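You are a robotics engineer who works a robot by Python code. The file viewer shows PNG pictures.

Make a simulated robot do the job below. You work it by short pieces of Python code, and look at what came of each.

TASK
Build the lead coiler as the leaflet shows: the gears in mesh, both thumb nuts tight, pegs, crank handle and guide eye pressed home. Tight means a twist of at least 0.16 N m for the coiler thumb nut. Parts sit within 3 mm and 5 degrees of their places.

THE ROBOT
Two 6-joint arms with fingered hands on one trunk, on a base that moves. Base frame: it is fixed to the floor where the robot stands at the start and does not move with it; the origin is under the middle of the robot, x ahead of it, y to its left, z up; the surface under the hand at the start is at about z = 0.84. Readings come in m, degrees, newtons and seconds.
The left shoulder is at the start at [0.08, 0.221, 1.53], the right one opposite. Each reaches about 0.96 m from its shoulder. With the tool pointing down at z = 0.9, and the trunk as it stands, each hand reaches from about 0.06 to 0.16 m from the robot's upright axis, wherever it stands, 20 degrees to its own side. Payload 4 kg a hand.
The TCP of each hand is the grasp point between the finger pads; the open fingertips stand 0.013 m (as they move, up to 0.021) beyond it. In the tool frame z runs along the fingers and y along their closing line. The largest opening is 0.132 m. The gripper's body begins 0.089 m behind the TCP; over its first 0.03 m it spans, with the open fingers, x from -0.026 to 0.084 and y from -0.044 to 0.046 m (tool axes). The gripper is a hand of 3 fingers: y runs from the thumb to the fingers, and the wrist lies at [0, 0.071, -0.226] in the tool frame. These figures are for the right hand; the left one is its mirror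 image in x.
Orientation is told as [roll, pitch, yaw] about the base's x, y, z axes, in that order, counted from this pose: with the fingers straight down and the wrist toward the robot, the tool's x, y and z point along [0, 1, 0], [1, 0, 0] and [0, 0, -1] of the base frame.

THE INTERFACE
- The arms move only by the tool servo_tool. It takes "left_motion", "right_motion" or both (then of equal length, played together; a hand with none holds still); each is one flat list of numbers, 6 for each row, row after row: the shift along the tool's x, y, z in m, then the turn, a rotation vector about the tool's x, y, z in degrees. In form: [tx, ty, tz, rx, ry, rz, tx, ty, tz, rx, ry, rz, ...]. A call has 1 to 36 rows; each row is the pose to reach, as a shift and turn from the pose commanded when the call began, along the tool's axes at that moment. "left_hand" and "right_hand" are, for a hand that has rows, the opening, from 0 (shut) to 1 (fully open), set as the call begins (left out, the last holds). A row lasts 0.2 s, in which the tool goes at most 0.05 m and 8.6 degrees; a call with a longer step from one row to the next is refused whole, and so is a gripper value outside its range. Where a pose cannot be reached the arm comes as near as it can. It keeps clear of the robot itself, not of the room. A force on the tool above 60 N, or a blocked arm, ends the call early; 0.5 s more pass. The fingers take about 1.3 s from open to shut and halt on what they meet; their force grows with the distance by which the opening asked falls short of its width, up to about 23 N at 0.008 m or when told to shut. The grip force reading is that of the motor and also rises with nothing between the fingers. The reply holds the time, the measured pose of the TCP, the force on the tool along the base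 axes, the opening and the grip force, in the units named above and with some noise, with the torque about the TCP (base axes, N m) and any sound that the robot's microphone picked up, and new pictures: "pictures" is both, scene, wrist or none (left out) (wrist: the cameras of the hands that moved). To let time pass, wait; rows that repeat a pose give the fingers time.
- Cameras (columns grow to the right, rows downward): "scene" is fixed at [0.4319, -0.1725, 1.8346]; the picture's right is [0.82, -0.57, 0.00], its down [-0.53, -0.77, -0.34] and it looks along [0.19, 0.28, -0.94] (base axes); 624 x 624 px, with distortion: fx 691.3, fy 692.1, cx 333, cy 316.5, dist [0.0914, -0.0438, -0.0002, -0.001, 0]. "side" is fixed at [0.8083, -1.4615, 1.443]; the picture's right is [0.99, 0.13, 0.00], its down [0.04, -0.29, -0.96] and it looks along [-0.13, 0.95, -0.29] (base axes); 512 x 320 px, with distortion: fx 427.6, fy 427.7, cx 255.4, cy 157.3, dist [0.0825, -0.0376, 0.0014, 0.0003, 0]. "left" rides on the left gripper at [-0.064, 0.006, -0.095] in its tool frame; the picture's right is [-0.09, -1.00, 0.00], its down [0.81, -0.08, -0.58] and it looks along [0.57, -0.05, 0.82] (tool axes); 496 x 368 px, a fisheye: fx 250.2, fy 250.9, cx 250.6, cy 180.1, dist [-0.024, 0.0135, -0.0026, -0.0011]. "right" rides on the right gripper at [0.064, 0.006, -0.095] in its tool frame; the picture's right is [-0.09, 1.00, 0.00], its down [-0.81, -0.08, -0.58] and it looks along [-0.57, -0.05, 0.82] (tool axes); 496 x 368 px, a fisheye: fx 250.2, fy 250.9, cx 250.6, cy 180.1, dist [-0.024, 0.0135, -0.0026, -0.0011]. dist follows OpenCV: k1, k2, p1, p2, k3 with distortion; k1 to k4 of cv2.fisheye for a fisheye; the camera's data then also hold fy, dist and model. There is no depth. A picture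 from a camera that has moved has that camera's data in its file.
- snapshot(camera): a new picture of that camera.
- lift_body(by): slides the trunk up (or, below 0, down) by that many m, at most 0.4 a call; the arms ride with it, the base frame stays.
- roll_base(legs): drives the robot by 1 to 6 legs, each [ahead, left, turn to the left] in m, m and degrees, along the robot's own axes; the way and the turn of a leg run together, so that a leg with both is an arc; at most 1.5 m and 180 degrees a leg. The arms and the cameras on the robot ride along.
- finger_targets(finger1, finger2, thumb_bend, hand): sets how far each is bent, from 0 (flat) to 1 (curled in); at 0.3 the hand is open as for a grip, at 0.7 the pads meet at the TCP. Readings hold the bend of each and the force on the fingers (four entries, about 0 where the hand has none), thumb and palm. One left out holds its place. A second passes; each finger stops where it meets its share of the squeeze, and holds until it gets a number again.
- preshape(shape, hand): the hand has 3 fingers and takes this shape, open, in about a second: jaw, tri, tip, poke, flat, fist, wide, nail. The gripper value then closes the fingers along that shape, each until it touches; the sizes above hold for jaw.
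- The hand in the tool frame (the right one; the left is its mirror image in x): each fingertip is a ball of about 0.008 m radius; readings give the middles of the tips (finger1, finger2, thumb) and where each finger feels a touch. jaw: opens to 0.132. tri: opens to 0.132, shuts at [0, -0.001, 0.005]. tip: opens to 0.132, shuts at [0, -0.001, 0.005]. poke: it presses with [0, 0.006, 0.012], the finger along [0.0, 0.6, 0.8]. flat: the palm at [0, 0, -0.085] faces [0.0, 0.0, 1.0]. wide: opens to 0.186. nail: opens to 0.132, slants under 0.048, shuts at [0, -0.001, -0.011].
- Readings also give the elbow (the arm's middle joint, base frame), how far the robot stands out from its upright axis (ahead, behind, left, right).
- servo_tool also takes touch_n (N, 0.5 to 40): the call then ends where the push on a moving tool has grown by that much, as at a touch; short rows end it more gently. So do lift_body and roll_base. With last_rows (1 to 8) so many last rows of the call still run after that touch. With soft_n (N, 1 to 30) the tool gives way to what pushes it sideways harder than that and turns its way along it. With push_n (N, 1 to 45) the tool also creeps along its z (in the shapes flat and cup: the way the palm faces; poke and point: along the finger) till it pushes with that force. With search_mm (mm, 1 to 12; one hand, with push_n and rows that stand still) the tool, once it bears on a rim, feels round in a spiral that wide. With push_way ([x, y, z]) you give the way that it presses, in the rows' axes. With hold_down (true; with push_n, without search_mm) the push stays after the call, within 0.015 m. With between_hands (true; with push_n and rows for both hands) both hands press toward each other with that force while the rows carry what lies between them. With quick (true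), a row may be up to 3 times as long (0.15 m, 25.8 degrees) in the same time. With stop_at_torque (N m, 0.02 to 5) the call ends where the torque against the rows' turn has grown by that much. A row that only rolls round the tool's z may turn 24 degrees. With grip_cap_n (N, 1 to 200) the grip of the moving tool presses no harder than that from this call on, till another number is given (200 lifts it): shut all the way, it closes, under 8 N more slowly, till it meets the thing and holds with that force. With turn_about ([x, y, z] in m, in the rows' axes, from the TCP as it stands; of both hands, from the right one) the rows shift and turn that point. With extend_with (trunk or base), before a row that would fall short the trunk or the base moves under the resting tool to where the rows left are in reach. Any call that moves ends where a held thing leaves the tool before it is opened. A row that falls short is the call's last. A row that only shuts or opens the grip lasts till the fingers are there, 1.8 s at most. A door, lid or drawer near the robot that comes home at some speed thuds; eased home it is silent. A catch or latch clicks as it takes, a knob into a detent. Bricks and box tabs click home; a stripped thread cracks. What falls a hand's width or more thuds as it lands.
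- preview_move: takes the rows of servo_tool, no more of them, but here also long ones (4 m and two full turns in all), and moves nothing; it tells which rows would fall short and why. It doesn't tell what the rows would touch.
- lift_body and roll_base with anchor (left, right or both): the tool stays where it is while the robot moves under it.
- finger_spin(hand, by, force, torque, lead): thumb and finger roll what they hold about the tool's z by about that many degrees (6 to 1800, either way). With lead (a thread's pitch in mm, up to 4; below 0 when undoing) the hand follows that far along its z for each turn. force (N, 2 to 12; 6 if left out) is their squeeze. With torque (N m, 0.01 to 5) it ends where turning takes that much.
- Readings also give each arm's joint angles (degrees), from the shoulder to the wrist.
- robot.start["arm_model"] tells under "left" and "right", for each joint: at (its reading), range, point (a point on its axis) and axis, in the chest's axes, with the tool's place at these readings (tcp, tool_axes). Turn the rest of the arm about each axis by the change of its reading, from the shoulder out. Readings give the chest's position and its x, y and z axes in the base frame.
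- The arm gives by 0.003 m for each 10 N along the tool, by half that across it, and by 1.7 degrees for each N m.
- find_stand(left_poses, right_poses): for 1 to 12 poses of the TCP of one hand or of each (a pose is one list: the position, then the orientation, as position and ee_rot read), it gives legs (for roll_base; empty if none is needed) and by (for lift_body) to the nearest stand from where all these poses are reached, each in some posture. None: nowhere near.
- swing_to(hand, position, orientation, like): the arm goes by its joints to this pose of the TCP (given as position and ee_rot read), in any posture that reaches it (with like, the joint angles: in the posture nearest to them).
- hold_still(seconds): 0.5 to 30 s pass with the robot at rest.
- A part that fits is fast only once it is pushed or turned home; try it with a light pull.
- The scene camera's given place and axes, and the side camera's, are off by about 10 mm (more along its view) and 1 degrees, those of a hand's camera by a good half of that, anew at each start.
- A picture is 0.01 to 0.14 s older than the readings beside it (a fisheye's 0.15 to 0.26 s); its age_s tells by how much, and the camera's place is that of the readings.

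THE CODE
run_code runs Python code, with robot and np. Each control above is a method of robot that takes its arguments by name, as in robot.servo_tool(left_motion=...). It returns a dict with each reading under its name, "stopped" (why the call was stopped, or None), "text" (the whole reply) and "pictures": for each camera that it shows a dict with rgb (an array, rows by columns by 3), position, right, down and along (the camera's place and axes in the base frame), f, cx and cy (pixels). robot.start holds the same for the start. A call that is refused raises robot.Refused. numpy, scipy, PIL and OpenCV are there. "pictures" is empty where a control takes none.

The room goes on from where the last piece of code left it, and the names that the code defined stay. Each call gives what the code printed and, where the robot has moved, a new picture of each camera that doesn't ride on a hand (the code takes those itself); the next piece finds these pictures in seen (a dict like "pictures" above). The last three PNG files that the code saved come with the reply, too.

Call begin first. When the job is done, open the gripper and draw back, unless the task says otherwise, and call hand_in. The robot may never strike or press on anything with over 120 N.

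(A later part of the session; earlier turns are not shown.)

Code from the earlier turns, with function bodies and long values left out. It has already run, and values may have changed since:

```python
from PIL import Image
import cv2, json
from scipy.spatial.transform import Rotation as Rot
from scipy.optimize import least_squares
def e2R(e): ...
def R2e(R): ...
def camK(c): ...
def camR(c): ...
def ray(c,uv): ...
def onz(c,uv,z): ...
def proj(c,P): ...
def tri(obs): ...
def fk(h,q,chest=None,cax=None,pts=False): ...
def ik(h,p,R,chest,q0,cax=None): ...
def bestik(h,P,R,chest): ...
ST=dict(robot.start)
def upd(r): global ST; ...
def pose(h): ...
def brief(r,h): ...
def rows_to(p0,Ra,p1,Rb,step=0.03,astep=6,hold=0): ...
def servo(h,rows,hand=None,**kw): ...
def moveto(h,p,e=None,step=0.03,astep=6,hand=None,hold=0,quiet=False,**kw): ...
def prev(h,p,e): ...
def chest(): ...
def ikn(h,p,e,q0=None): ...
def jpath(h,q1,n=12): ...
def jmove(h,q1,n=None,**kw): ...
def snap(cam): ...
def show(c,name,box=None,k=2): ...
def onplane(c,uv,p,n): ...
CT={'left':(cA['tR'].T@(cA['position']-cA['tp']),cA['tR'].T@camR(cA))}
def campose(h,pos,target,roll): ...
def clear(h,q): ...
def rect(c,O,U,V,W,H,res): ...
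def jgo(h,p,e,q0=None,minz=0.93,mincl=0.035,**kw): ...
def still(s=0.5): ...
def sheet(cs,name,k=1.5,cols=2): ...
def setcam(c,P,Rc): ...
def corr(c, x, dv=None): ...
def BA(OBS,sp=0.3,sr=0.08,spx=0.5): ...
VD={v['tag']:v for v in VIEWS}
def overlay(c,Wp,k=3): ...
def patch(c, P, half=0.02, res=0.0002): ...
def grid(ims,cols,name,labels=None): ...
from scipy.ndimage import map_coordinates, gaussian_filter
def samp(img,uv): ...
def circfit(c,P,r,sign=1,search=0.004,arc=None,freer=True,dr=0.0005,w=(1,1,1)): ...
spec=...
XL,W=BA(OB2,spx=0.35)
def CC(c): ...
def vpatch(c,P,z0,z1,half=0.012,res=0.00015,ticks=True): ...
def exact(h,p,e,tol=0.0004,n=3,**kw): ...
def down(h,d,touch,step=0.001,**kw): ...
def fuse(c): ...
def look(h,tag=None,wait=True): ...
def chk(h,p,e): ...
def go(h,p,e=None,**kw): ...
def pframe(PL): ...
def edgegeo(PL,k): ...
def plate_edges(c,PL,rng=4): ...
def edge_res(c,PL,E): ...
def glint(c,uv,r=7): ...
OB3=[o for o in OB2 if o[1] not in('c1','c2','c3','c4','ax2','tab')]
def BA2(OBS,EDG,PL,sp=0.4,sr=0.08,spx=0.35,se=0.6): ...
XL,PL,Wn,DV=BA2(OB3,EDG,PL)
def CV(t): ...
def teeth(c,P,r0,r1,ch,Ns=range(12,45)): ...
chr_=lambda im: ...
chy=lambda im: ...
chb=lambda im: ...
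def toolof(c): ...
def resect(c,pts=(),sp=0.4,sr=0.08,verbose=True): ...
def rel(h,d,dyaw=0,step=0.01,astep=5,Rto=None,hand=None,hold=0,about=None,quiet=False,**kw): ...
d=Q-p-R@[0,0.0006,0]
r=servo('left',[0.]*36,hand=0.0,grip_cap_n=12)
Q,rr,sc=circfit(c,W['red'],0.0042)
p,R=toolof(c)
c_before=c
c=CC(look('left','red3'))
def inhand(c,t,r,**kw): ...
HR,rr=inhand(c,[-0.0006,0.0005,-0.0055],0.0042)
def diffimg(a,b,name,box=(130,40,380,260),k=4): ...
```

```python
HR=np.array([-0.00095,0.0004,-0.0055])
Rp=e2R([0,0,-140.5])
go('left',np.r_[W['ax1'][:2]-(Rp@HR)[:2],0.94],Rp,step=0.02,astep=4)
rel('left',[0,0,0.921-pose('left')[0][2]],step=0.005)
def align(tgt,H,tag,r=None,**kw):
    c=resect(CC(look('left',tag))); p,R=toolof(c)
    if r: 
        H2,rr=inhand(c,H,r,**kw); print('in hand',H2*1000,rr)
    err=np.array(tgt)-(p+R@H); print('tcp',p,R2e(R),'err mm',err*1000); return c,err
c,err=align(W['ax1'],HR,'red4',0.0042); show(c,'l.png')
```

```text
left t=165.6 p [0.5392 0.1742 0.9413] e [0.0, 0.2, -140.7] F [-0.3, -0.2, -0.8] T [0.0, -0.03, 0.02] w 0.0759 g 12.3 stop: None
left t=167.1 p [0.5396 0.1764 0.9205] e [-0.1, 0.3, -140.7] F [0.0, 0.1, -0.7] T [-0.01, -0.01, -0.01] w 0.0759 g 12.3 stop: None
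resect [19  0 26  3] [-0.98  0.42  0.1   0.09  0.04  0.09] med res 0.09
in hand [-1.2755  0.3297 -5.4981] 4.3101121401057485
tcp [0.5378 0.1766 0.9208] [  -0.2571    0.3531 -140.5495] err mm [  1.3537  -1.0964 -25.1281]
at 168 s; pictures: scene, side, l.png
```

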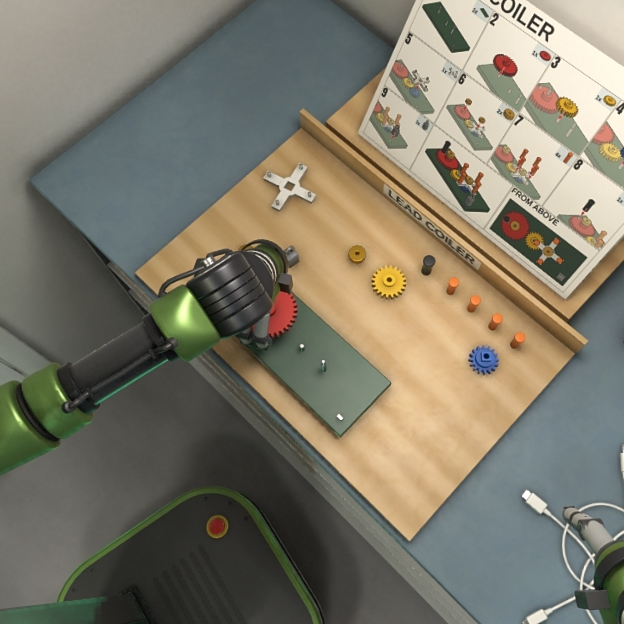

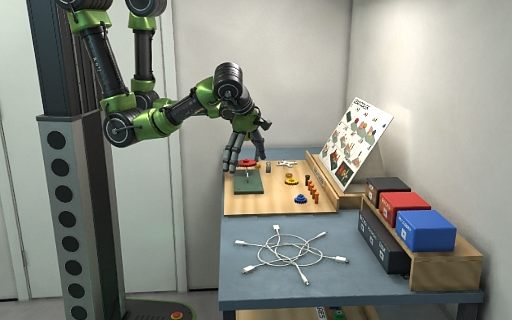

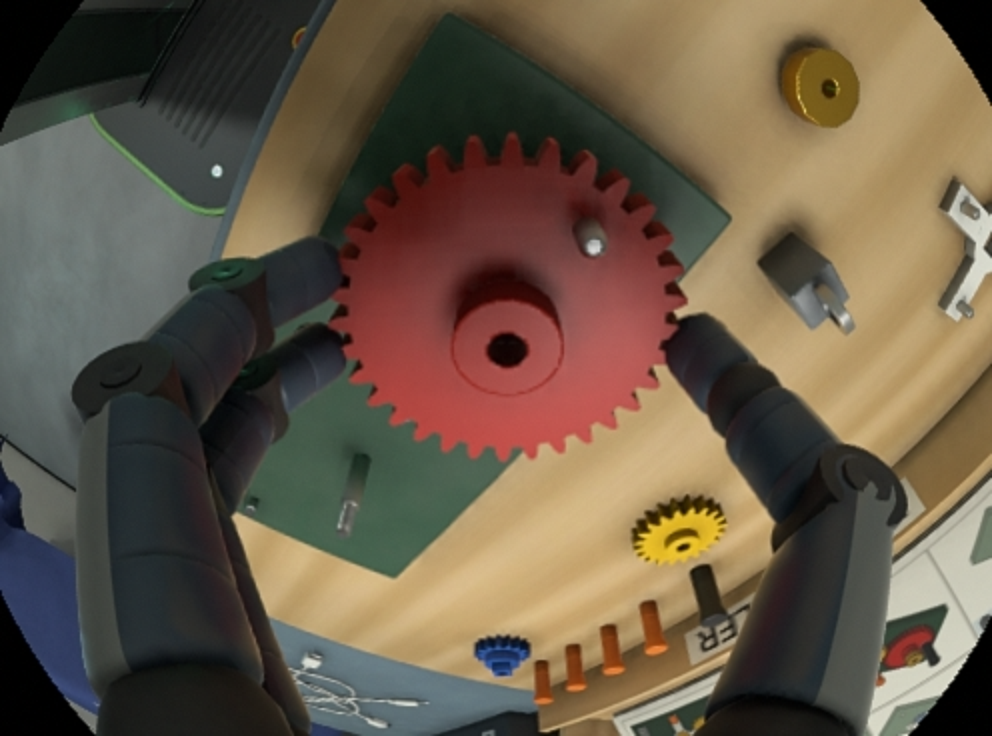

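```python
def plate_edges(c,PL,rng=4):
    out=[]; img=c['rgb']
    for k in range(4):
        m,t,n,hl=edgegeo(PL,k)
        if (c['position']-m)@n>-0.002: continue
        for s in np.arange(-hl+0.004,hl-0.003,0.004):
            P=m+t*s; uv=proj(c,P)
            if not(8<uv[0]<488 and 8<uv[1]<360) or np.hypot(uv[0]-250,uv[1]-180)>235: continue
            tt=proj(c,P+t*0.001)-uv; tt/=np.linalg.norm(tt); nn=np.array([tt[1],-tt[0]])
            if nn@(proj(c,P+n*0.001)-uv)<0: nn=-nn
            ss=np.arange(-rng-3,rng+3.01,0.25)
            pr=np.mean([samp(img,uv+ss[:,None]*nn+tt*j) for j in(-1,0,1)],0)
            a,b=pr[:6].mean(0),pr[-6:].mean(0)
            if not(a[1]>a[0]*1.12 and a[1]>a[2]+2 and b[0]>b[2]+25 and b[0]>a[0]+35 and 0.68<b[1]/b[0]<0.92 and b[2]/b[0]>0.35): continue
            L=pr@[0.5,0.4,0.1]; g=np.gradient(gaussian_filter(L,1.5)); i=np.argmax(g[8:-8])+8
            w=np.clip(g[i-6:i+7]-0.3*g[i],0,None); s0=(w@ss[i-6:i+7])/w.sum()
            out.append((k,uv+nn*s0))
    return out
def resect(c,pts=(),sp=0.4,sr=0.08,verbose=True):
    E=plate_edges(c,PL)
    def f(d):
        cc=corr(c,np.zeros(6),d); r=[edge_res(cc,PL,E)/0.5,d/np.r_[[sp]*3,[sr]*3]]
        for P,uv in pts: r.append((proj(cc,P)-uv)/0.35)
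        return np.concatenate(r)
    s=least_squares(f,np.zeros(6),loss='soft_l1',f_scale=1.5)
    if verbose: print('resect',np.bincount([e[0] for e in E],minlength=4),s.x.round(2),'edge res',[round(float(np.median([r for r,e in zip(s.fun,E) if e[0]==k]))*0.5,2) for k in range(4) if any(e[0]==k for e in E)])
    return corr(c,np.zeros(6),s.x)
c=resect(CC(VD['red4'])); p,R=toolof(c); HR=np.array([-0.0010,0.00035,-0.0055]); err=W['ax1']-(p+R@HR); print(err*1000, (circfit(c,W['nutA'],0.0032)[0]-W['nutA'])*1000)
rel('left',[err[0],err[1],-0.002],Rto=Rp,hold=1)
c,err=align(W['ax1'],HR,'red5',0.0042); print((circfit(c,W['nutA'],0.0032)[0]-W['nutA'])*1000)
```

```text
resect [23 25 32 20] [-1.25 -1.15  0.46  0.29  0.02  0.22] edge res [-0.21, 0.04, -0.19, 0.24]
[  1.5048   0.0107 -25.3679] [-0.4332  1.1215  0.    ]
left t=168.2 p [0.5394 0.1761 0.9192] e [-0.1, -0.2, -140.1] F [-0.4, 0.2, -0.5] T [0.0, -0.03, 0.03] w 0.0759 g 11.8 stop: None
resect [22 23 33 17] [ 0.59 -1.22  0.18  0.24 -0.06  0.23] edge res [-0.22, 0.15, -0.19, 0.24]
in hand [-1.2761  0.3474 -5.4986] 4.321617852410823
tcp [0.5398 0.1755 0.9193] [  -0.2938   -0.0247 -139.9207] err mm [ -0.6332  -0.1527 -23.6097]
[-0.3894  1.1847  0.    ]
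at 169 s; pictures: scene, side
```

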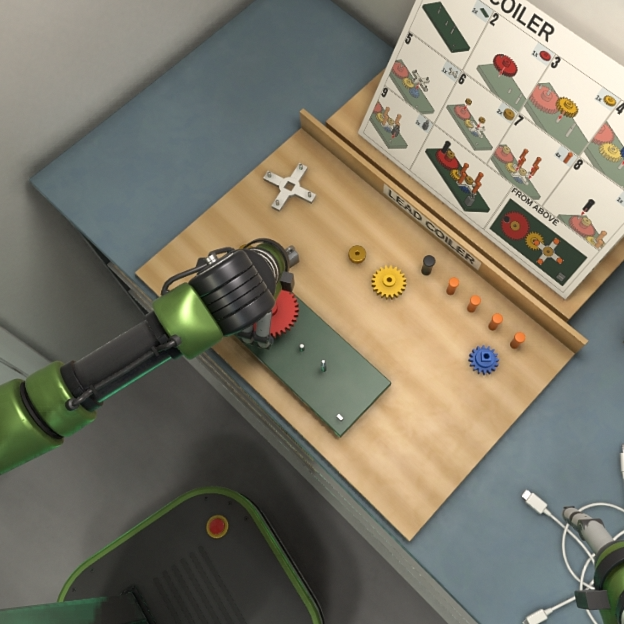

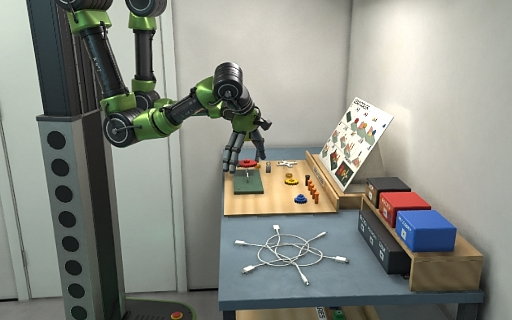

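```python
def draw(c,pts=(),lines=(),k=3,box=None):
    im=cv2.resize(c['rgb'],None,fx=k,fy=k,interpolation=cv2.INTER_CUBIC)
    for P in pts:
        uv=(proj(c,P)+0.5)*k-0.5
        if np.all(np.abs(uv)<5000): cv2.circle(im,(int(round(uv[0]*16)),int(round(uv[1]*16))),20,(0,255,255),-1,cv2.LINE_AA,4)
    if box: im=im[int(box[1]*k):int(box[3]*k),int(box[0]*k):int(box[2]*k)]
    return im
def platepts():
    o=[]
    for k in range(4):
        m,t,n,hl=edgegeo(PL,k); o+=[m+t*s for s in np.linspace(-hl,hl,int(hl/0.003))]
    return o
c0=CC(VD['red5'])
show(draw(c0,platepts()+[W[n] for n in('nutA','yel','blue','handle','p1','p2','p3','ax3')]),'a.png',k=1)
for t in ('red4','red5','u3','u4','u2','t1','t4'):
    c0=CC(VD[t]); E=plate_edges(c0,PL); r=edge_res(c0,PL,E)
    print(t,[ (k,round(float(np.median([x for x,e in zip(r,E) if e[0]==k])),2)) for k in range(4) if any(e[0]==k for e in E)],(circfit(c0,W['nutA'],0.0032)[0]-W['nutA'])*1000,(circfit(c0,W['yel'],0.0042)[0]-W['yel'])*1000)
```

```text
red4 [(0, -0.75), (1, 0.08), (2, 0.61), (3, 2.19)] [0.7747 0.8017 0.    ] [ 1.2984 -0.1263  0.    ]
red5 [(0, -0.49), (1, 1.05), (2, -1.12), (3, -0.96)] [-1.104   1.1744  0.    ] [-0.4577  0.0436  0.    ]
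u3 [(0, 0.07), (1, 0.05), (2, -0.62), (3, 0.27)] [ 7.8191 -1.3209  0.    ] [-0.9176  0.3011  0.    ]
u4 [(0, 0.39), (1, 0.53), (2, -1.16), (3, -3.39)] [-1.01    0.3182  0.    ] [-1.4693  0.2356  0.    ]
u2 [(0, 0.01), (1, 0.47), (2, 0.15), (3, -2.54)] [0.1688 0.459  0.    ] [0.0013 0.1988 0.    ]
t1 [(0, 0.12), (1, -0.67), (2, -0.18), (3, -2.39)] [-0.2914 -0.6898  0.    ] [-0.7116 -0.2737  0.    ]
t4 [(0, -0.78), (3, -0.03)] [4. 4. 0.] [ 0.0113 -1.0882  0.    ]
at 169 s; pictures: a.png
```

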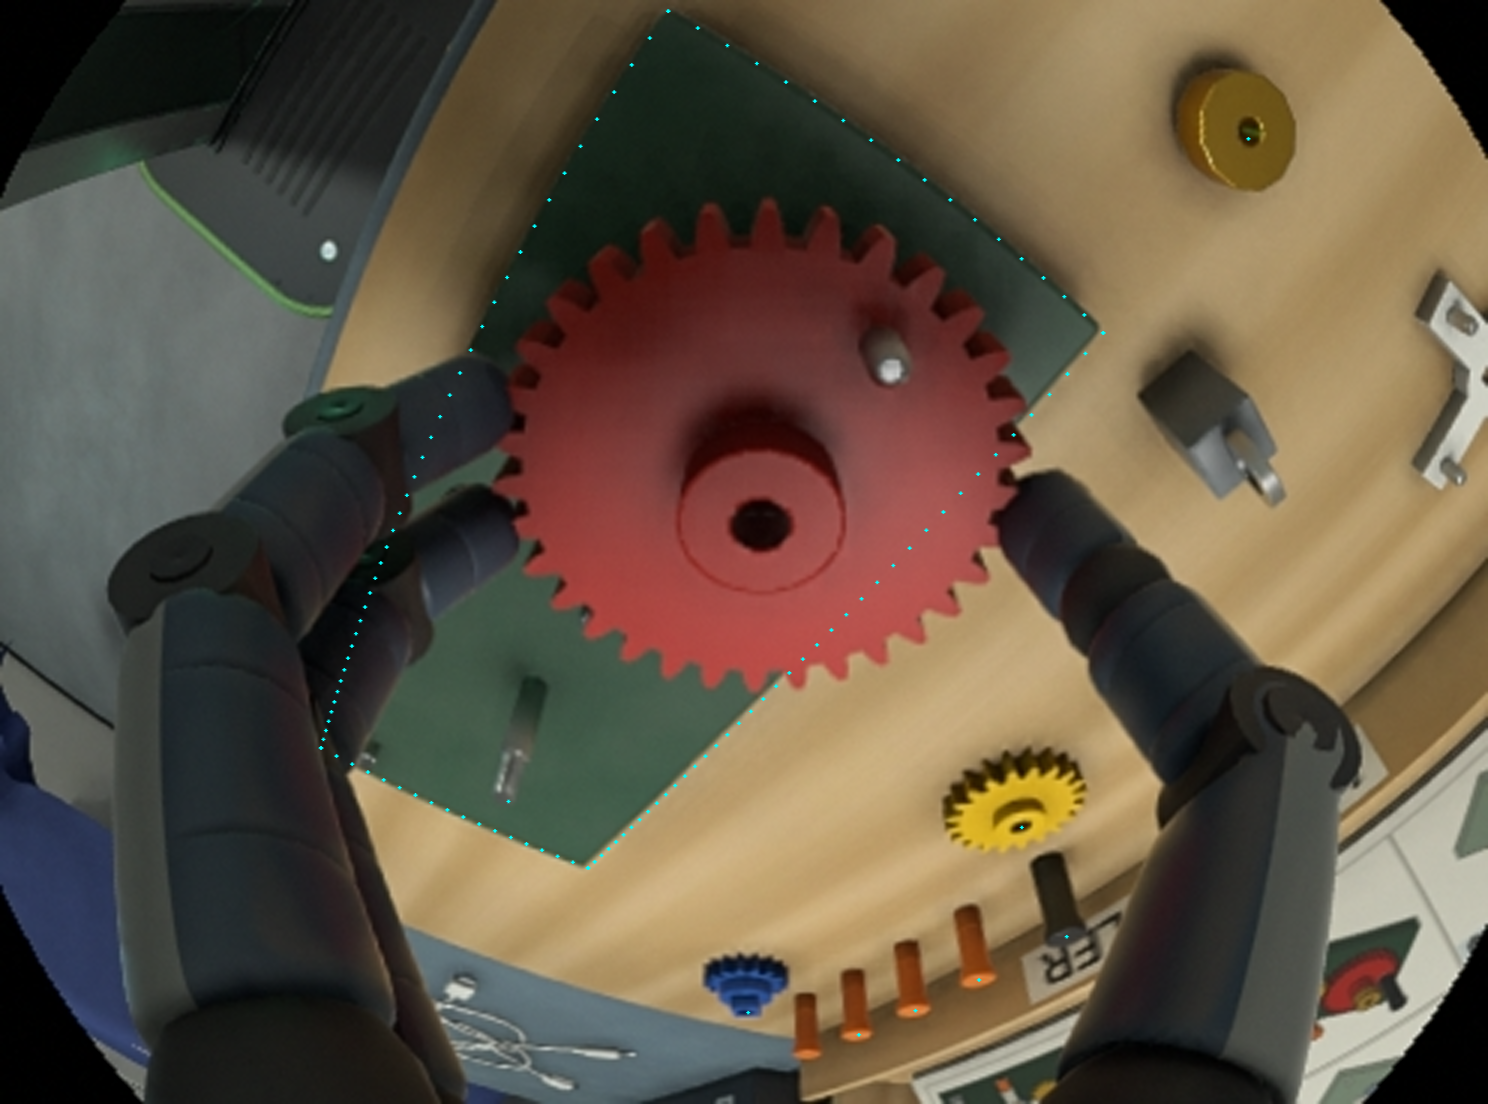

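```python
rel('left',[-0.0005,0,0],hold=1)
r=down('left',0.018,2.5,step=0.0007); r=still(0.6); brief(r,'left')
c,err=align(W['ax1'],HR,'red6',0.0042); show(c,'l.png')
```

```text
left t=169.1 p [0.5396 0.1762 0.9194] e [-0.1, -0.2, -140.1] F [0.3, 0.1, -1.0] T [-0.05, -0.02, 0.01] w 0.0759 g 11.9 stop: None
left t=174.5 p [0.5406 0.1756 0.9012] e [-0.2, -0.3, -140.0] F [-1.5, -0.5, 0.1] T [0.02, 0.05, 0.0] w 0.0759 g 11.6 stop: None
left t=175.1 p [0.5407 0.1755 0.9012] e [-0.2, -0.3, -140.1] F [-2.2, -1.2, 1.2] T [-0.04, 0.04, 0.0] w 0.0759 g 12.0 stop: None
resect [17 24 39 17] [-1.24 -0.58  1.11  0.27  0.03  0.2 ] edge res [-0.27, 0.14, -0.16, 0.3]
in hand [ 0.4932 -0.0407 -5.5112] 3.00988261003378
tcp [0.5391 0.1759 0.9023] [  -0.3907   -0.1549 -139.9196] err mm [-0.0191 -0.5309 -6.6343]
at 176 s; pictures: scene, side, l.png
```

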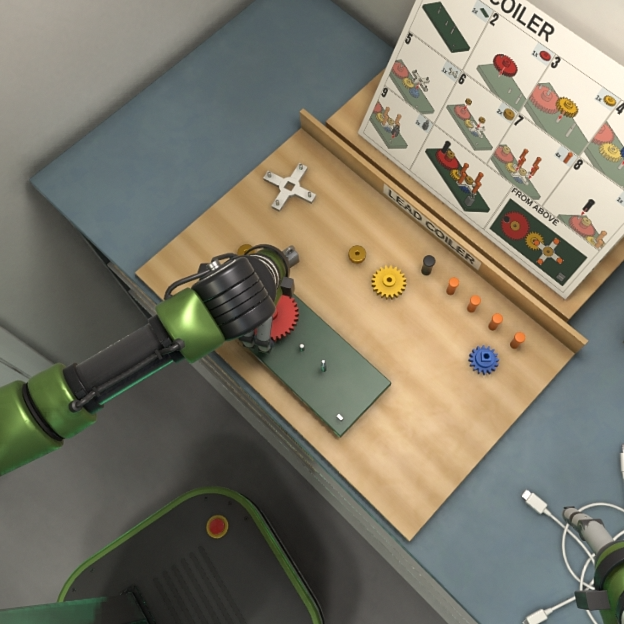

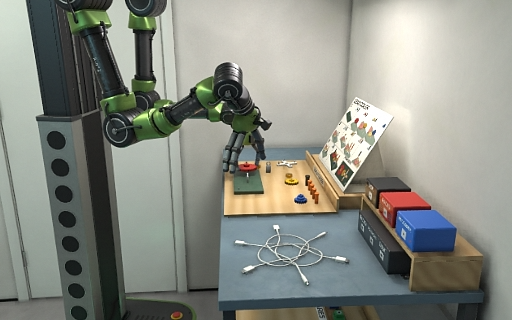

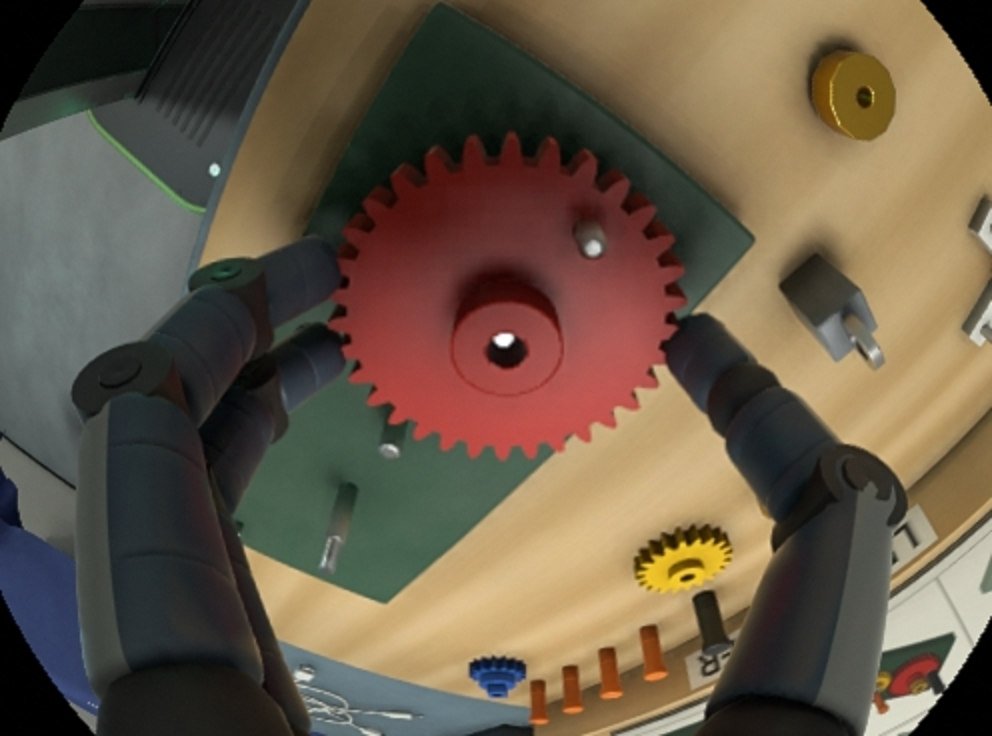

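```python
rel('left',[-0.0005,-0.0003,0],hold=2)
r=down('left',0.012,3.5,step=0.0006); r=still(0.6); brief(r,'left')
if pose('left')[0][2]<0.892:
    r=down('left',0.012,3.5,step=0.0006); r=still(0.6); brief(r,'left')
c=CC(look('left','red7')); show(c,'l.png'); print(ST['left_finger forces'])
```

```text
left t=176.3 p [0.5399 0.1751 0.9008] e [-0.1, -0.3, -140.1] F [-0.5, 0.0, -0.2] T [0.03, -0.01, 0.02] w 0.0759 g 11.6 stop: None
left t=180.9 p [0.5388 0.1747 0.8877] e [-0.1, -0.2, -140.1] F [-0.6, -0.2, -0.3] T [0.0, 0.03, -0.01] w 0.0759 g 12.0 stop: None
left t=181.5 p [0.5386 0.1746 0.8876] e [-0.1, -0.2, -140.1] F [0.3, 0.4, -1.0] T [0.02, -0.02, 0.0] w 0.0759 g 11.9 stop: None
left t=185.2 p [0.539  0.1753 0.8822] e [-0.2, -0.2, -140.1] F [-1.7, -0.1, 0.4] T [0.04, 0.0, 0.02] w 0.0756 g 11.9 stop: stopped in row 16 (left hand): the force on the tool changed by as much as was asked; the commanded pose now lies on the row's line, as far along as the tool got
left t=185.8 p [0.539  0.1753 0.8822] e [-0.2, -0.2, -140.1] F [0.3, -0.7, -0.1] T [0.01, -0.02, -0.01] w 0.0756 g 12.0 stop: None
[7.0, 6.2, 0.1, 0.0, 13.1, 0.0]
at 186 s; pictures: scene, side, l.png
```

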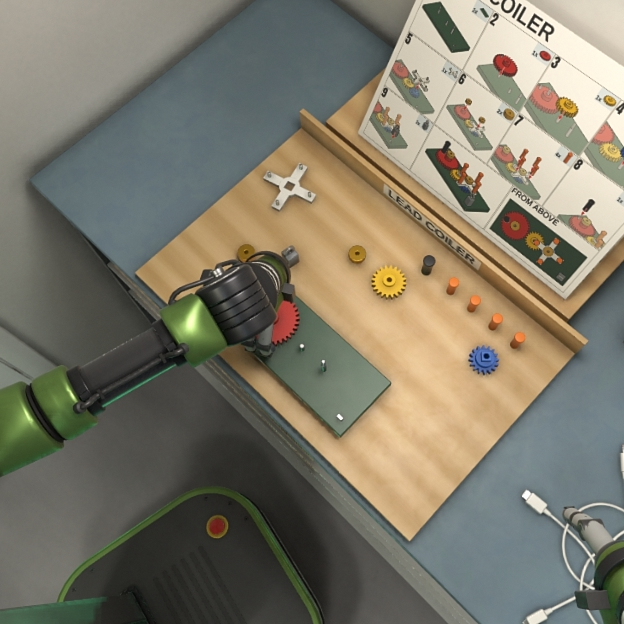

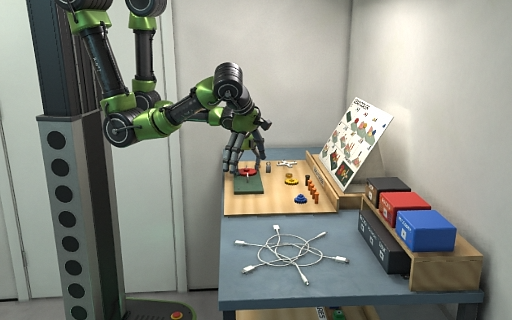

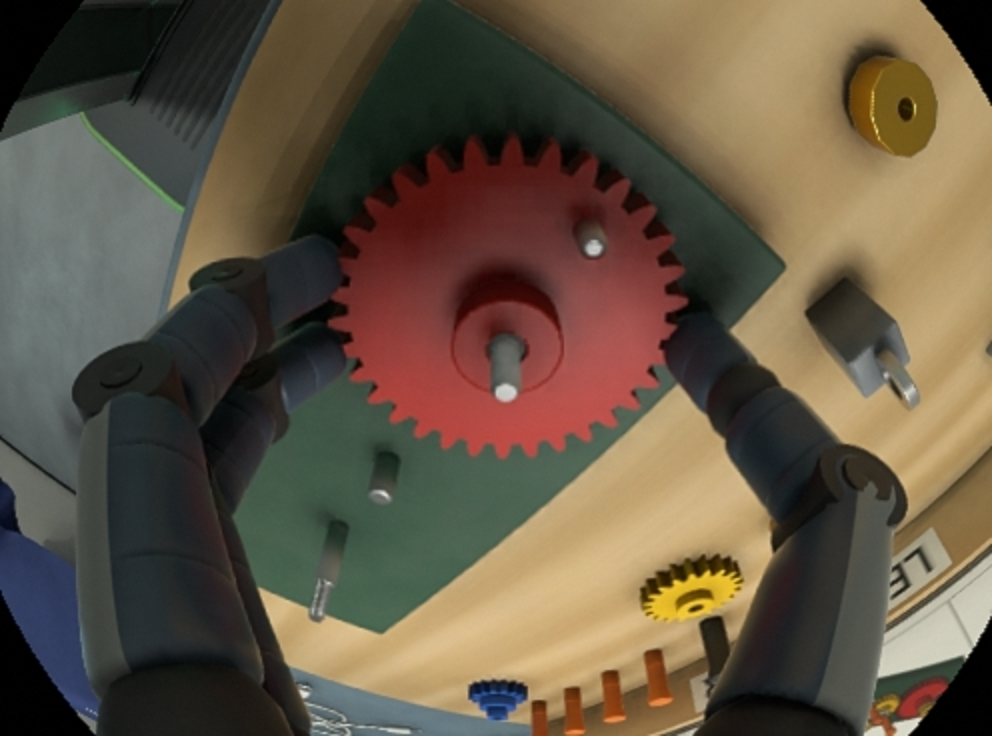

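```python
r=servo('left',[0.]*36,push_n=3); brief(r,'left')
rel('left',[0,0,0.001],hold=1)
r=servo('left',[0.]*30,hand=0.73); brief(r,'left')
rel('left',[0,0,0.05],step=0.008)
c=resect(CC(look('left','red8'))); show(c,'l.png')
ZP=PL[5]
print(teeth(c,np.r_[W['ax1'][:2],ZP+0.010],0.038,0.042,chr_))
go('left',(0.56,0.11,0.95),[0,0,-140]); c=resect(CC(look('left','red9')))
print(teeth(c,np.r_[W['ax1'][:2],ZP+0.010],0.038,0.042,chr_))
im=patch(c,np.r_[W['ax1'][:2],ZP+0.010],0.05,0.00015); cv2.circle(im,(333,333),int(0.0425/0.00015),(0,255,255),1); show(im,'a.png',k=1)
```

```text
left t=187.7 p [0.539  0.1754 0.8818] e [-0.1, -0.2, -140.0] F [-0.3, -0.7, 1.7] T [0.01, -0.02, -0.05] w 0.0758 g 12.2 stop: None
left t=188.1 p [0.539  0.1754 0.8822] e [-0.2, -0.2, -140.1] F [-0.2, -1.7, 0.8] T [0.03, 0.04, -0.05] w 0.0755 g 12.1 stop: None
left t=190.1 p [0.5387 0.1755 0.8817] e [-0.1, -0.2, -140.1] F [-0.7, -0.9, -0.7] T [0.01, 0.01, 0.0] w 0.0952 g 0.0 stop: None
left t=192.0 p [0.5389 0.1755 0.9321] e [-0.1, -0.2, -140.1] F [0.1, 0.1, 0.2] T [0.02, -0.01, 0.0] w 0.0952 g 0.1 stop: None
resect [25 21 60 24] [ 0.5  -2.07 -0.81  0.38 -0.02  0.33] edge res [-0.06, 1.51, 0.01, 0.53]
(32, np.float64(10.57), np.float64(9.9))
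left t=193.7 p [0.5596 0.1095 0.9499] e [0.1, 0.1, -140.0] F [-0.2, -0.6, -0.1] T [-0.01, -0.02, -0.02] w 0.0952 g 0.0 stop: None
resect [21  4 60 26] [ 0.58  0.5  -1.53  0.   -0.05 -0.04] edge res [0.07, -0.36, 0.05, -0.98]
(32, np.float64(10.73), np.float64(12.2))
at 194 s; pictures: scene, side, l.png, a.png
```

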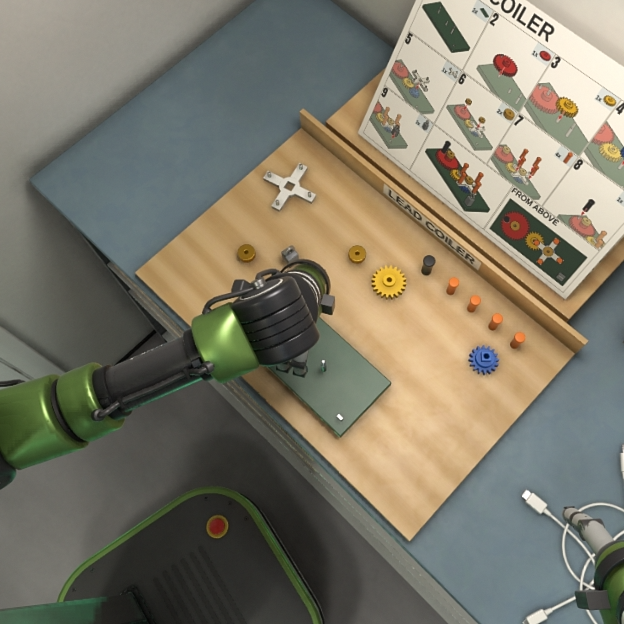

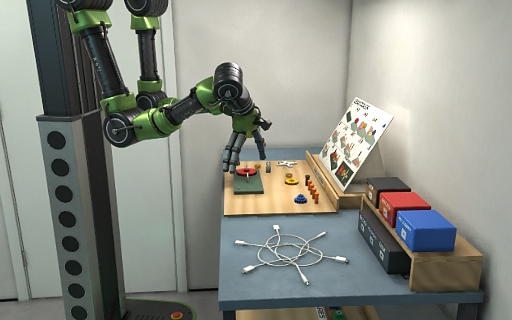

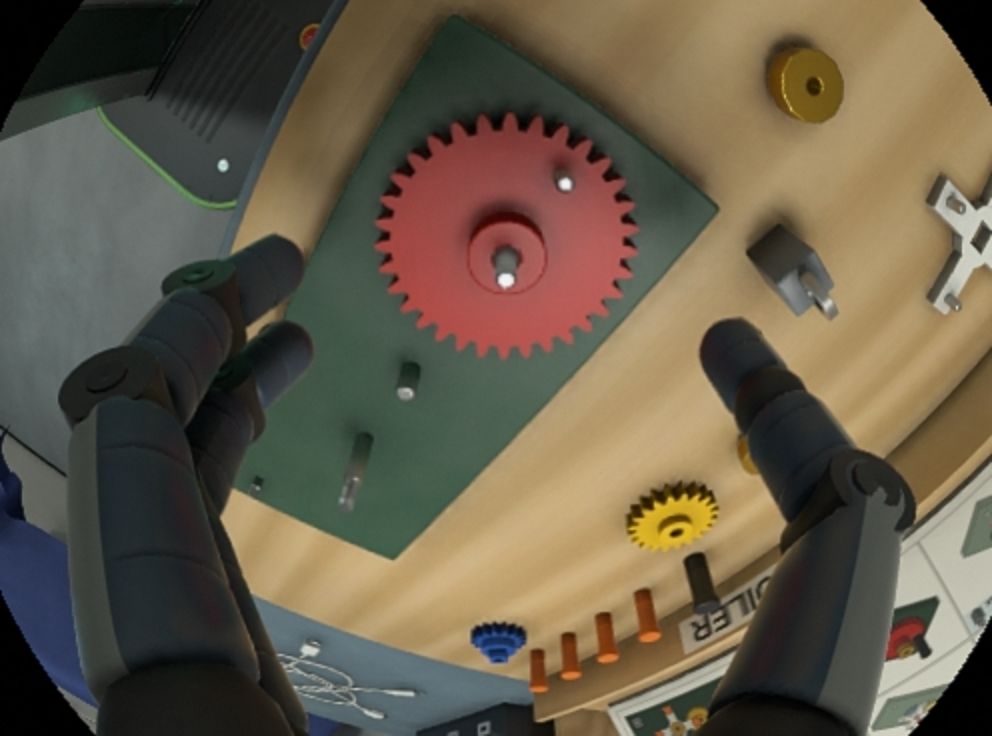

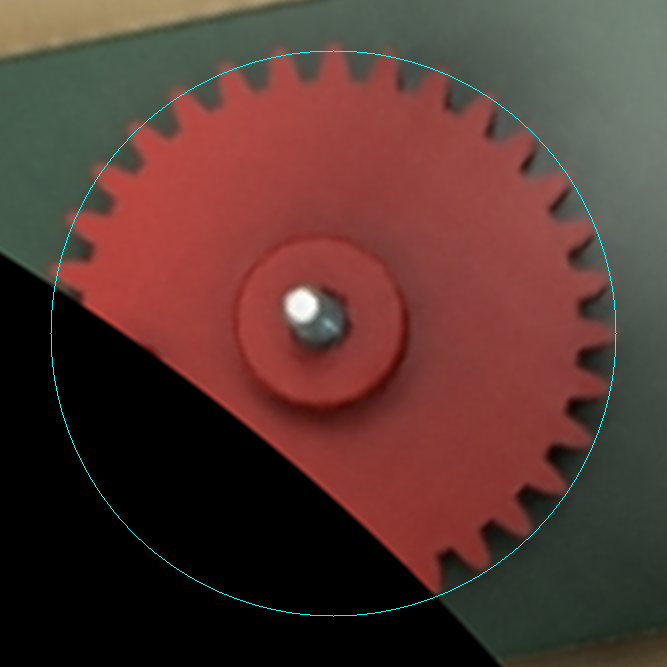

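```python
c=CC(VD['red8']); E=plate_edges(c,PL); k=6
im=cv2.resize(c['rgb'],None,fx=k,fy=k,interpolation=cv2.INTER_CUBIC)
for e in E:
    uv=(e[1]+0.5)*k-0.5; cv2.circle(im,(int(uv[0]),int(uv[1])),2,(255,0,255),-1)
for P in platepts():
    uv=(proj(c,P)+0.5)*k-0.5; cv2.circle(im,(int(uv[0]),int(uv[1])),2,(0,255,255),-1)
Image.fromarray(im[0:170*k,130*k:380*k]).save('a.png')
```

```text
at 194 s; pictures: a.png
```

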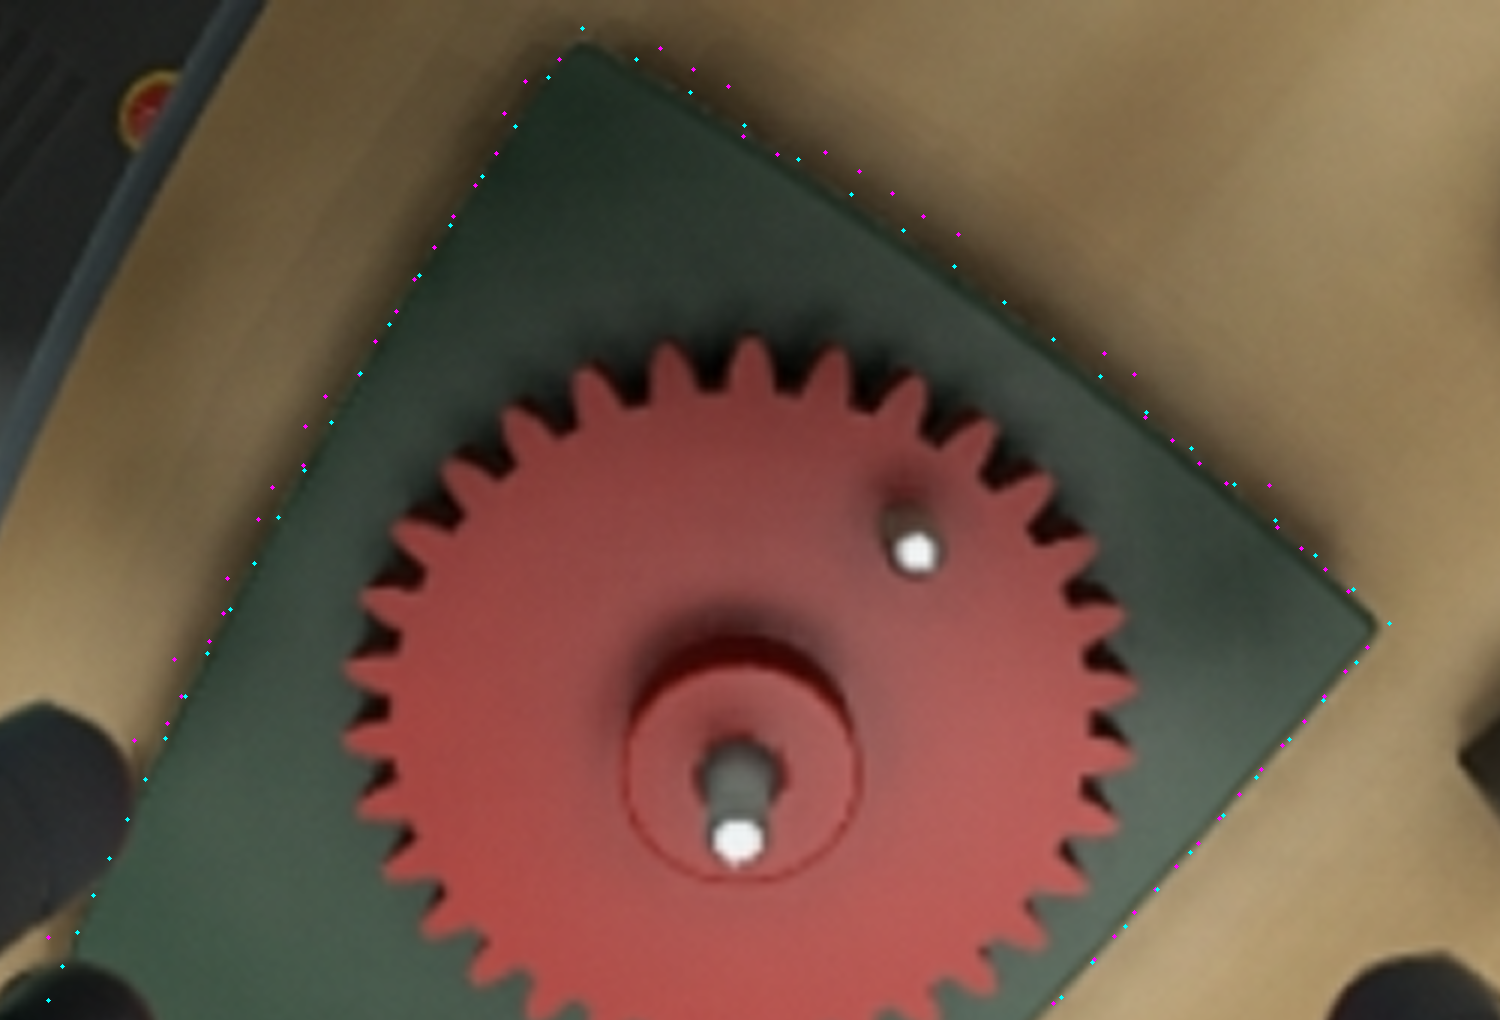

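```python
def plate_edges(c,PL,rng=4):
    out=[]; img=c['rgb']
    for k in range(4):
        m,t,n,hl=edgegeo(PL,k); dd=c['position']-m
        if -(dd@n)/dd[2]<0.3: continue
        for s in np.arange(-hl+0.004,hl-0.003,0.004):
            P=m+t*s; uv=proj(c,P)
            if not(8<uv[0]<488 and 8<uv[1]<360) or np.hypot(uv[0]-250,uv[1]-180)>235: continue
            tt=proj(c,P+t*0.001)-uv; tt/=np.linalg.norm(tt); nn=np.array([tt[1],-tt[0]])
            if nn@(proj(c,P+n*0.001)-uv)<0: nn=-nn
            ss=np.arange(-rng-3,rng+3.01,0.25)
            pr=np.mean([samp(img,uv+ss[:,None]*nn+tt*j) for j in(-1,0,1)],0)
            a,b=pr[:6].mean(0),pr[-6:].mean(0)
            if not(a[1]>a[0]*1.08 and a[1]>a[2]+2 and b[0]>b[2]+25 and b[0]>a[0]+35 and 0.68<b[1]/b[0]<0.92 and b[2]/b[0]>0.35): continue
            L=pr@[0.5,0.4,0.1]; g=np.gradient(gaussian_filter(L,1.5)); i=np.argmax(g[8:-8])+8
            if (L[i+7]-L[i-7])<0.8*(L[-3]-L[2]): continue
            w=np.clip(g[i-6:i+7]-0.3*g[i],0,None); s0=(w@ss[i-6:i+7])/w.sum()
            out.append((k,uv+nn*s0))
    return out
for t,n in [('red8','ax1'),('red9','ax1'),('red9','ax2'),('red9','ax3')]:
    c=CC(VD[t]); uv,mx=glint(c,proj(c,W[n])); print(t,n,uv-proj(c,W[n]),mx)
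    if mx>225: OB3.append((t,n,uv))
for t,ns in dict(red8=['yel'],red9=['yel'],red5=['yel'],red6=['yel'],red0=['red','blue'],red1=['red']).items():
    for n in ns:
        c=CC(VD[t]); Q,rr,sc=circfit(c,W[n],spec[n][0]); print(t,n,(Q-W[n])*1000,rr)
        if abs(rr-4.2)<0.5: OB3.append((t,n,proj(c,Q)))
tags=sorted({o[0] for o in OB3})
EDG={t:plate_edges(CC(VD[t]),PL) for t in tags}; print({t:len(e) for t,e in EDG.items()})
XL,PL,Wn,DV=BA2(OB3,EDG,PL); W.update(Wn)
o,ua,un=pframe(PL)
for n in('ax1','ax2','ax3','tab'): print(n,(np.array([ua,un,[0,0,1]])@(W[n]-o)*1000).round(2))
```

```text
red8 ax1 [-1.6006  1.2652] 242.0
red9 ax1 [-0.337  -0.1624] 252.0
red9 ax2 [-1.075   0.7596] 255.0
red9 ax3 [-1.4805  0.9644] 154.0
red8 yel [ 0.8055 -1.1292  0.    ] 4.060959198012709
red9 yel [ 1.8323 -4.6071  0.    ] 1.251457183332327
red5 yel [-0.4577  0.0436  0.    ] 4.057938756183713
red6 yel [-0.0701  0.0604  0.    ] 4.066184589324163
red0 red [0.2066 0.2774 0.    ] 4.276785772417652
red0 blue [1.4691 0.6297 0.    ] 4.080940813085695
red1 red [0.358  0.3496 0.    ] 4.284427578090558
{'A': 85, 'red0': 0, 'red1': 0, 'red5': 56, 'red6': 57, 'red8': 83, 'red9': 86, 's1': 96, 's10': 28, 's11': 13, 's2': 36, 's3': 85, 's4': 26, 's5': 65, 's6': 64, 's7': 16, 's8': 110, 't1': 92, 't2': 6, 't3': 0, 't4': 58, 't6': 2, 'touch': 14, 'u1': 68, 'u2': 90, 'u3': 87, 'u4': 65}
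mount [-0.7624  2.8389  3.1336  0.4326 -0.0453 -0.2582] sd [0.1926 0.5577 0.7834 0.0395 0.0443 0.0529]
plate [552.3158 105.1259 -78.6132 248.9262 108.5828 867.2472] [0.1775 0.1784 0.062  0.4103 0.3882 0.9875]
A pts 0.19 edge 0.07 [-0.13 -0.14  0.45 -0.05  0.05  0.02]
red0 pts 0.10 edge 0.00 [ 0.03 -0.12 -0.16 -0.01  0.01 -0.02]
red1 pts 0.04 edge 0.00 [-0.14 -0.12  0.03 -0.01  0.01 -0.01]
red5 pts 0.35 edge 0.09 [ 0.69 -0.03  0.03 -0.   -0.05  0.04]
red6 pts 0.17 edge 0.08 [-0.34 -0.11  0.04 -0.04  0.   -0.  ]
red8 pts 0.16 edge 0.08 [ 0.04  0.57 -0.31  0.05  0.    0.04]
red9 pts 0.18 edge 0.08 [ 0.16  0.08 -0.77  0.05  0.01 -0.02]
s1 pts 0.29 edge 0.09 [ 0.09 -0.21 -0.07 -0.04  0.02 -0.01]
s10 pts 0.20 edge 0.10 [ 0.26  0.02 -0.38  0.01 -0.01  0.05]
s11 pts 0.06 edge 0.10 [-0.07 -0.08 -0.12  0.   -0.02 -0.02]
s2 pts 0.23 edge 0.07 [0.07 0.13 0.14 0.06 0.02 0.  ]
s3 pts 0.37 edge 0.06 [-0.12  0.07  0.19  0.01 -0.01  0.01]
s4 pts 0.12 edge 0.05 [-0.06  0.03 -0.2   0.02  0.01 -0.02]
s5 pts 0.27 edge 0.08 [-0.25  0.05  0.4   0.    0.03 -0.05]
s6 pts 0.19 edge 0.10 [ 0.31  0.25  0.09  0.06 -0.04  0.02]
s7 pts 0.09 edge 0.08 [-0.11 -0.06  0.09 -0.03  0.02  0.01]
s8 pts 0.16 edge 0.11 [-0.23  0.03  0.08  0.03  0.01 -0.03]
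t1 pts 0.13 edge 0.11 [-0.21  0.16  0.58 -0.    0.02 -0.08]
t2 pts 0.22 edge 0.02 [-0.16  0.07 -0.46  0.    0.03 -0.02]
t3 pts 0.12 edge 0.00 [-0.07  0.13  0.16  0.01 -0.    0.02]
t4 pts 0.11 edge 0.07 [ 0.11  0.21 -0.15  0.05 -0.01  0.03]
t6 pts 0.16 edge 0.08 [ 0.18  0.01  0.01 -0.01 -0.04  0.03]
touch pts 0.07 edge 0.10 [-0.24  0.03 -0.03 -0.01  0.02  0.01]
u1 pts 0.18 edge 0.07 [ 0.03 -0.01 -0.62  0.04  0.01  0.  ]
u2 pts 0.19 edge 0.08 [-0.18 -0.4   0.03 -0.   -0.01 -0.03]
u3 pts 0.22 edge 0.07 [ 0.01 -0.15  0.41 -0.04 -0.03  0.  ]
u4 pts 0.14 edge 0.08 [ 0.56 -0.35  0.35 -0.07 -0.06  0.02]
ax1 [0.5381 0.1757 0.9012] [0.21 0.21 0.98]
ax2 [0.5511 0.1115 0.8824] [0.19 0.19 0.99]
ax3 [0.5602 0.0669 0.9076] [0.21 0.23 1.02]
blue [ 0.7664 -0.0542  0.8781] [0.26 0.28 1.02]
handle [0.7857 0.1116 0.8906] [0.23 0.22 0.98]
nutA [0.5674 0.295  0.8659] [0.29 0.32 0.99]
nutB [0.7102 0.1938 0.8656] [0.22 0.21 0.98]
p1 [0.7952 0.0626 0.8893] [0.24 0.24 0.98]
p2 [0.8037 0.0217 0.8895] [0.31 0.36 1.05]
p3 [ 0.8119 -0.0193  0.8897] [0.41 0.45 1.18]
p4 [ 0.8211 -0.0612  0.8878] [0.83 1.01 1.75]
red [ 0.6257 -0.0937  0.8719] [0.23 0.33 1.02]
yel [0.7243 0.1279 0.8679] [0.19 0.18 0.97]
ax1 [-72.02   0.04  33.96]
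ax2 [-6.47  0.1  15.2 ]
ax3 [39.03  0.16 40.36]
tab [106.51 -36.16   4.54]
at 194 s; pictures: none, as the robot has not moved
```

```python
ZP=PL[5]
for t in('red8','red9'): print(teeth(CV(t),np.r_[W['ax1'][:2],ZP+0.010],0.038,0.042,chr_))
Rg=e2R([0,0,-145])
go('left',np.r_[W['yel'][:2],0.95],Rg,hand=0.52)
go('left',np.r_[W['yel'][:2],0.895],Rg)
c=CC(look('left','y0')); Q,rr,sc=circfit(c,W['yel'],0.0042); p,R=toolof(c); print(Q,rr,p,R2e(R),(Q-p)*1000)
d=Q-p-R@[0,0.001,0]; d[2]=0.872-p[2]
rel('left',d,Rto=Rg)
r=down('left',0.011,2.0,step=0.0006); print(r['left_finger forces'],r.get('left_touch'))
c=CC(look('left','y1')); Q,rr,sc=circfit(c,W['yel'],0.0042); p,R=toolof(c); print(Q,rr,p,R2e(R),R.T@(Q-p)*1000); show(c,'l.png')
```

```text
(32, np.float64(10.51), np.float64(17.3))
(32, np.float64(10.56), np.float64(12.8))
left t=196.1 p [0.7249 0.1282 0.95  ] e [-0.3, 0.1, -145.0] F [-0.1, 0.4, 1.1] T [0.0, -0.03, 0.04] w 0.068 g 0.0 stop: None
left t=197.0 p [0.7247 0.1276 0.8957] e [0.1, 0.1, -144.9] F [0.6, -0.1, 0.1] T [0.0, 0.02, 0.01] w 0.0679 g 0.0 stop: None
[0.7242 0.1275 0.8679] 4.254752645323633 [0.7243 0.1277 0.8957] [   0.0913    0.1816 -144.9526] [ -0.1504  -0.251  -27.7801]
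left t=198.7 p [0.725  0.1274 0.8718] e [0.0, 0.0, -144.9] F [-0.2, 0.0, -0.1] T [0.03, 0.0, -0.02] w 0.0679 g 0.1 stop: None
left t=201.6 p [0.7261 0.128  0.866 ] e [0.1, 0.0, -144.9] F [0.1, 0.4, 0.1] T [0.0, 0.02, -0.01] w 0.068 g 0.0 stop: stopped in row 12 (left hand): the force on the tool changed by as much as was asked; the commanded pose now lies on the row's line, as far along as the tool got
[0.1, 0.1, 0.0, 0.0, 0.0, 0.0] None
[0.7239 0.1276 0.8679] 4.205881499749893 [0.725  0.1275 0.866 ] [   0.055     0.0769 -144.9105] [-0.6775  0.8343 -1.8735]
at 202 s; pictures: scene, side, l.png
```

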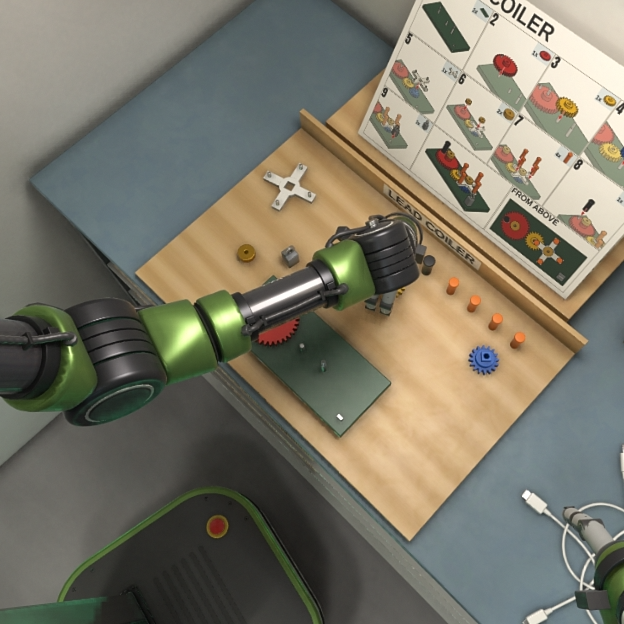

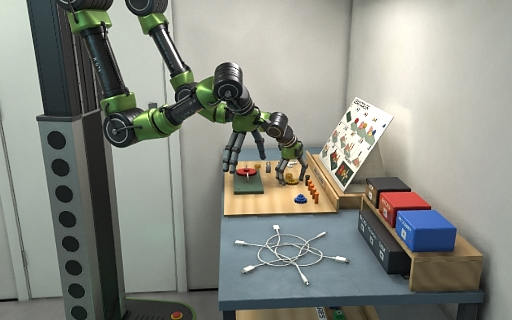

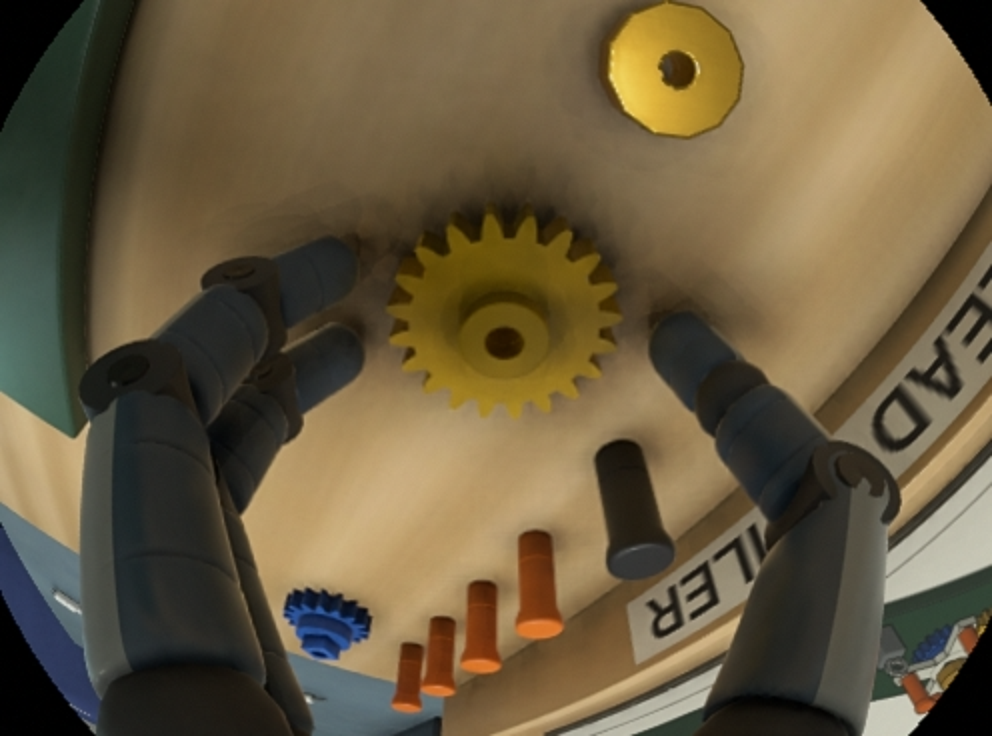

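```python
r=servo('left',[0.]*30,hand=0.0,grip_cap_n=12); brief(r,'left'); print(r['left_finger forces'],r['left_fingertips'],r.get('left_touch'))
cb=CC(look('left','y2')); print(inhand(cb,[0,0.001,-0.0019],0.0042))
rel('left',[0,0,0.012],step=0.003); rel('left',[0,0,0.065],step=0.012)
c=CC(look('left','y3')); HY,rr=inhand(c,[0,0.001,-0.0019],0.0042); print(HY*1000,rr)
p,R=toolof(c); tt=teeth(c,p+R@(HY+[0,0,0.006]),0.023,0.027,chy); print(tt,R2e(R))
diffimg(cb,c,'d.png'); show(c,'l.png')
```

```text
left t=203.9 p [0.7257 0.1275 0.8665] e [0.2, 0.1, -144.9] F [-0.8, 0.4, -0.1] T [0.02, 0.02, -0.01] w 0.0458 g 12.5 stop: None
[5.3, 6.2, 0.1, 0.0, 12.1, 0.0] [[-0.0127, 0.0328, 0.0057], [0.0113, 0.0307, 0.005], [0.0003, -0.0314, 0.0031]] [[-0.0117, 0.026, 0.006], [0.0114, 0.0265, 0.0065], [0.0006, -0.0259, 0.0049]]
(array([-0.0001,  0.0011, -0.0019]), np.float64(4.198850857367188))
left t=205.8 p [0.7241 0.1279 0.8772] e [0.2, 0.1, -144.9] F [0.8, 0.6, -0.5] T [-0.03, 0.0, -0.01] w 0.0455 g 12.4 stop: None
left t=207.5 p [0.7247 0.1266 0.9432] e [0.1, 0.1, -144.9] F [0.7, -1.0, 0.6] T [0.01, 0.03, -0.03] w 0.0455 g 12.0 stop: None
[-0.0563  1.0696 -1.9002] 4.119464418778323
(20, np.float64(8.93), np.float64(8.7)) [   0.0893    0.0861 -144.8913]
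at 208 s; pictures: scene, side, d.png, l.png
```

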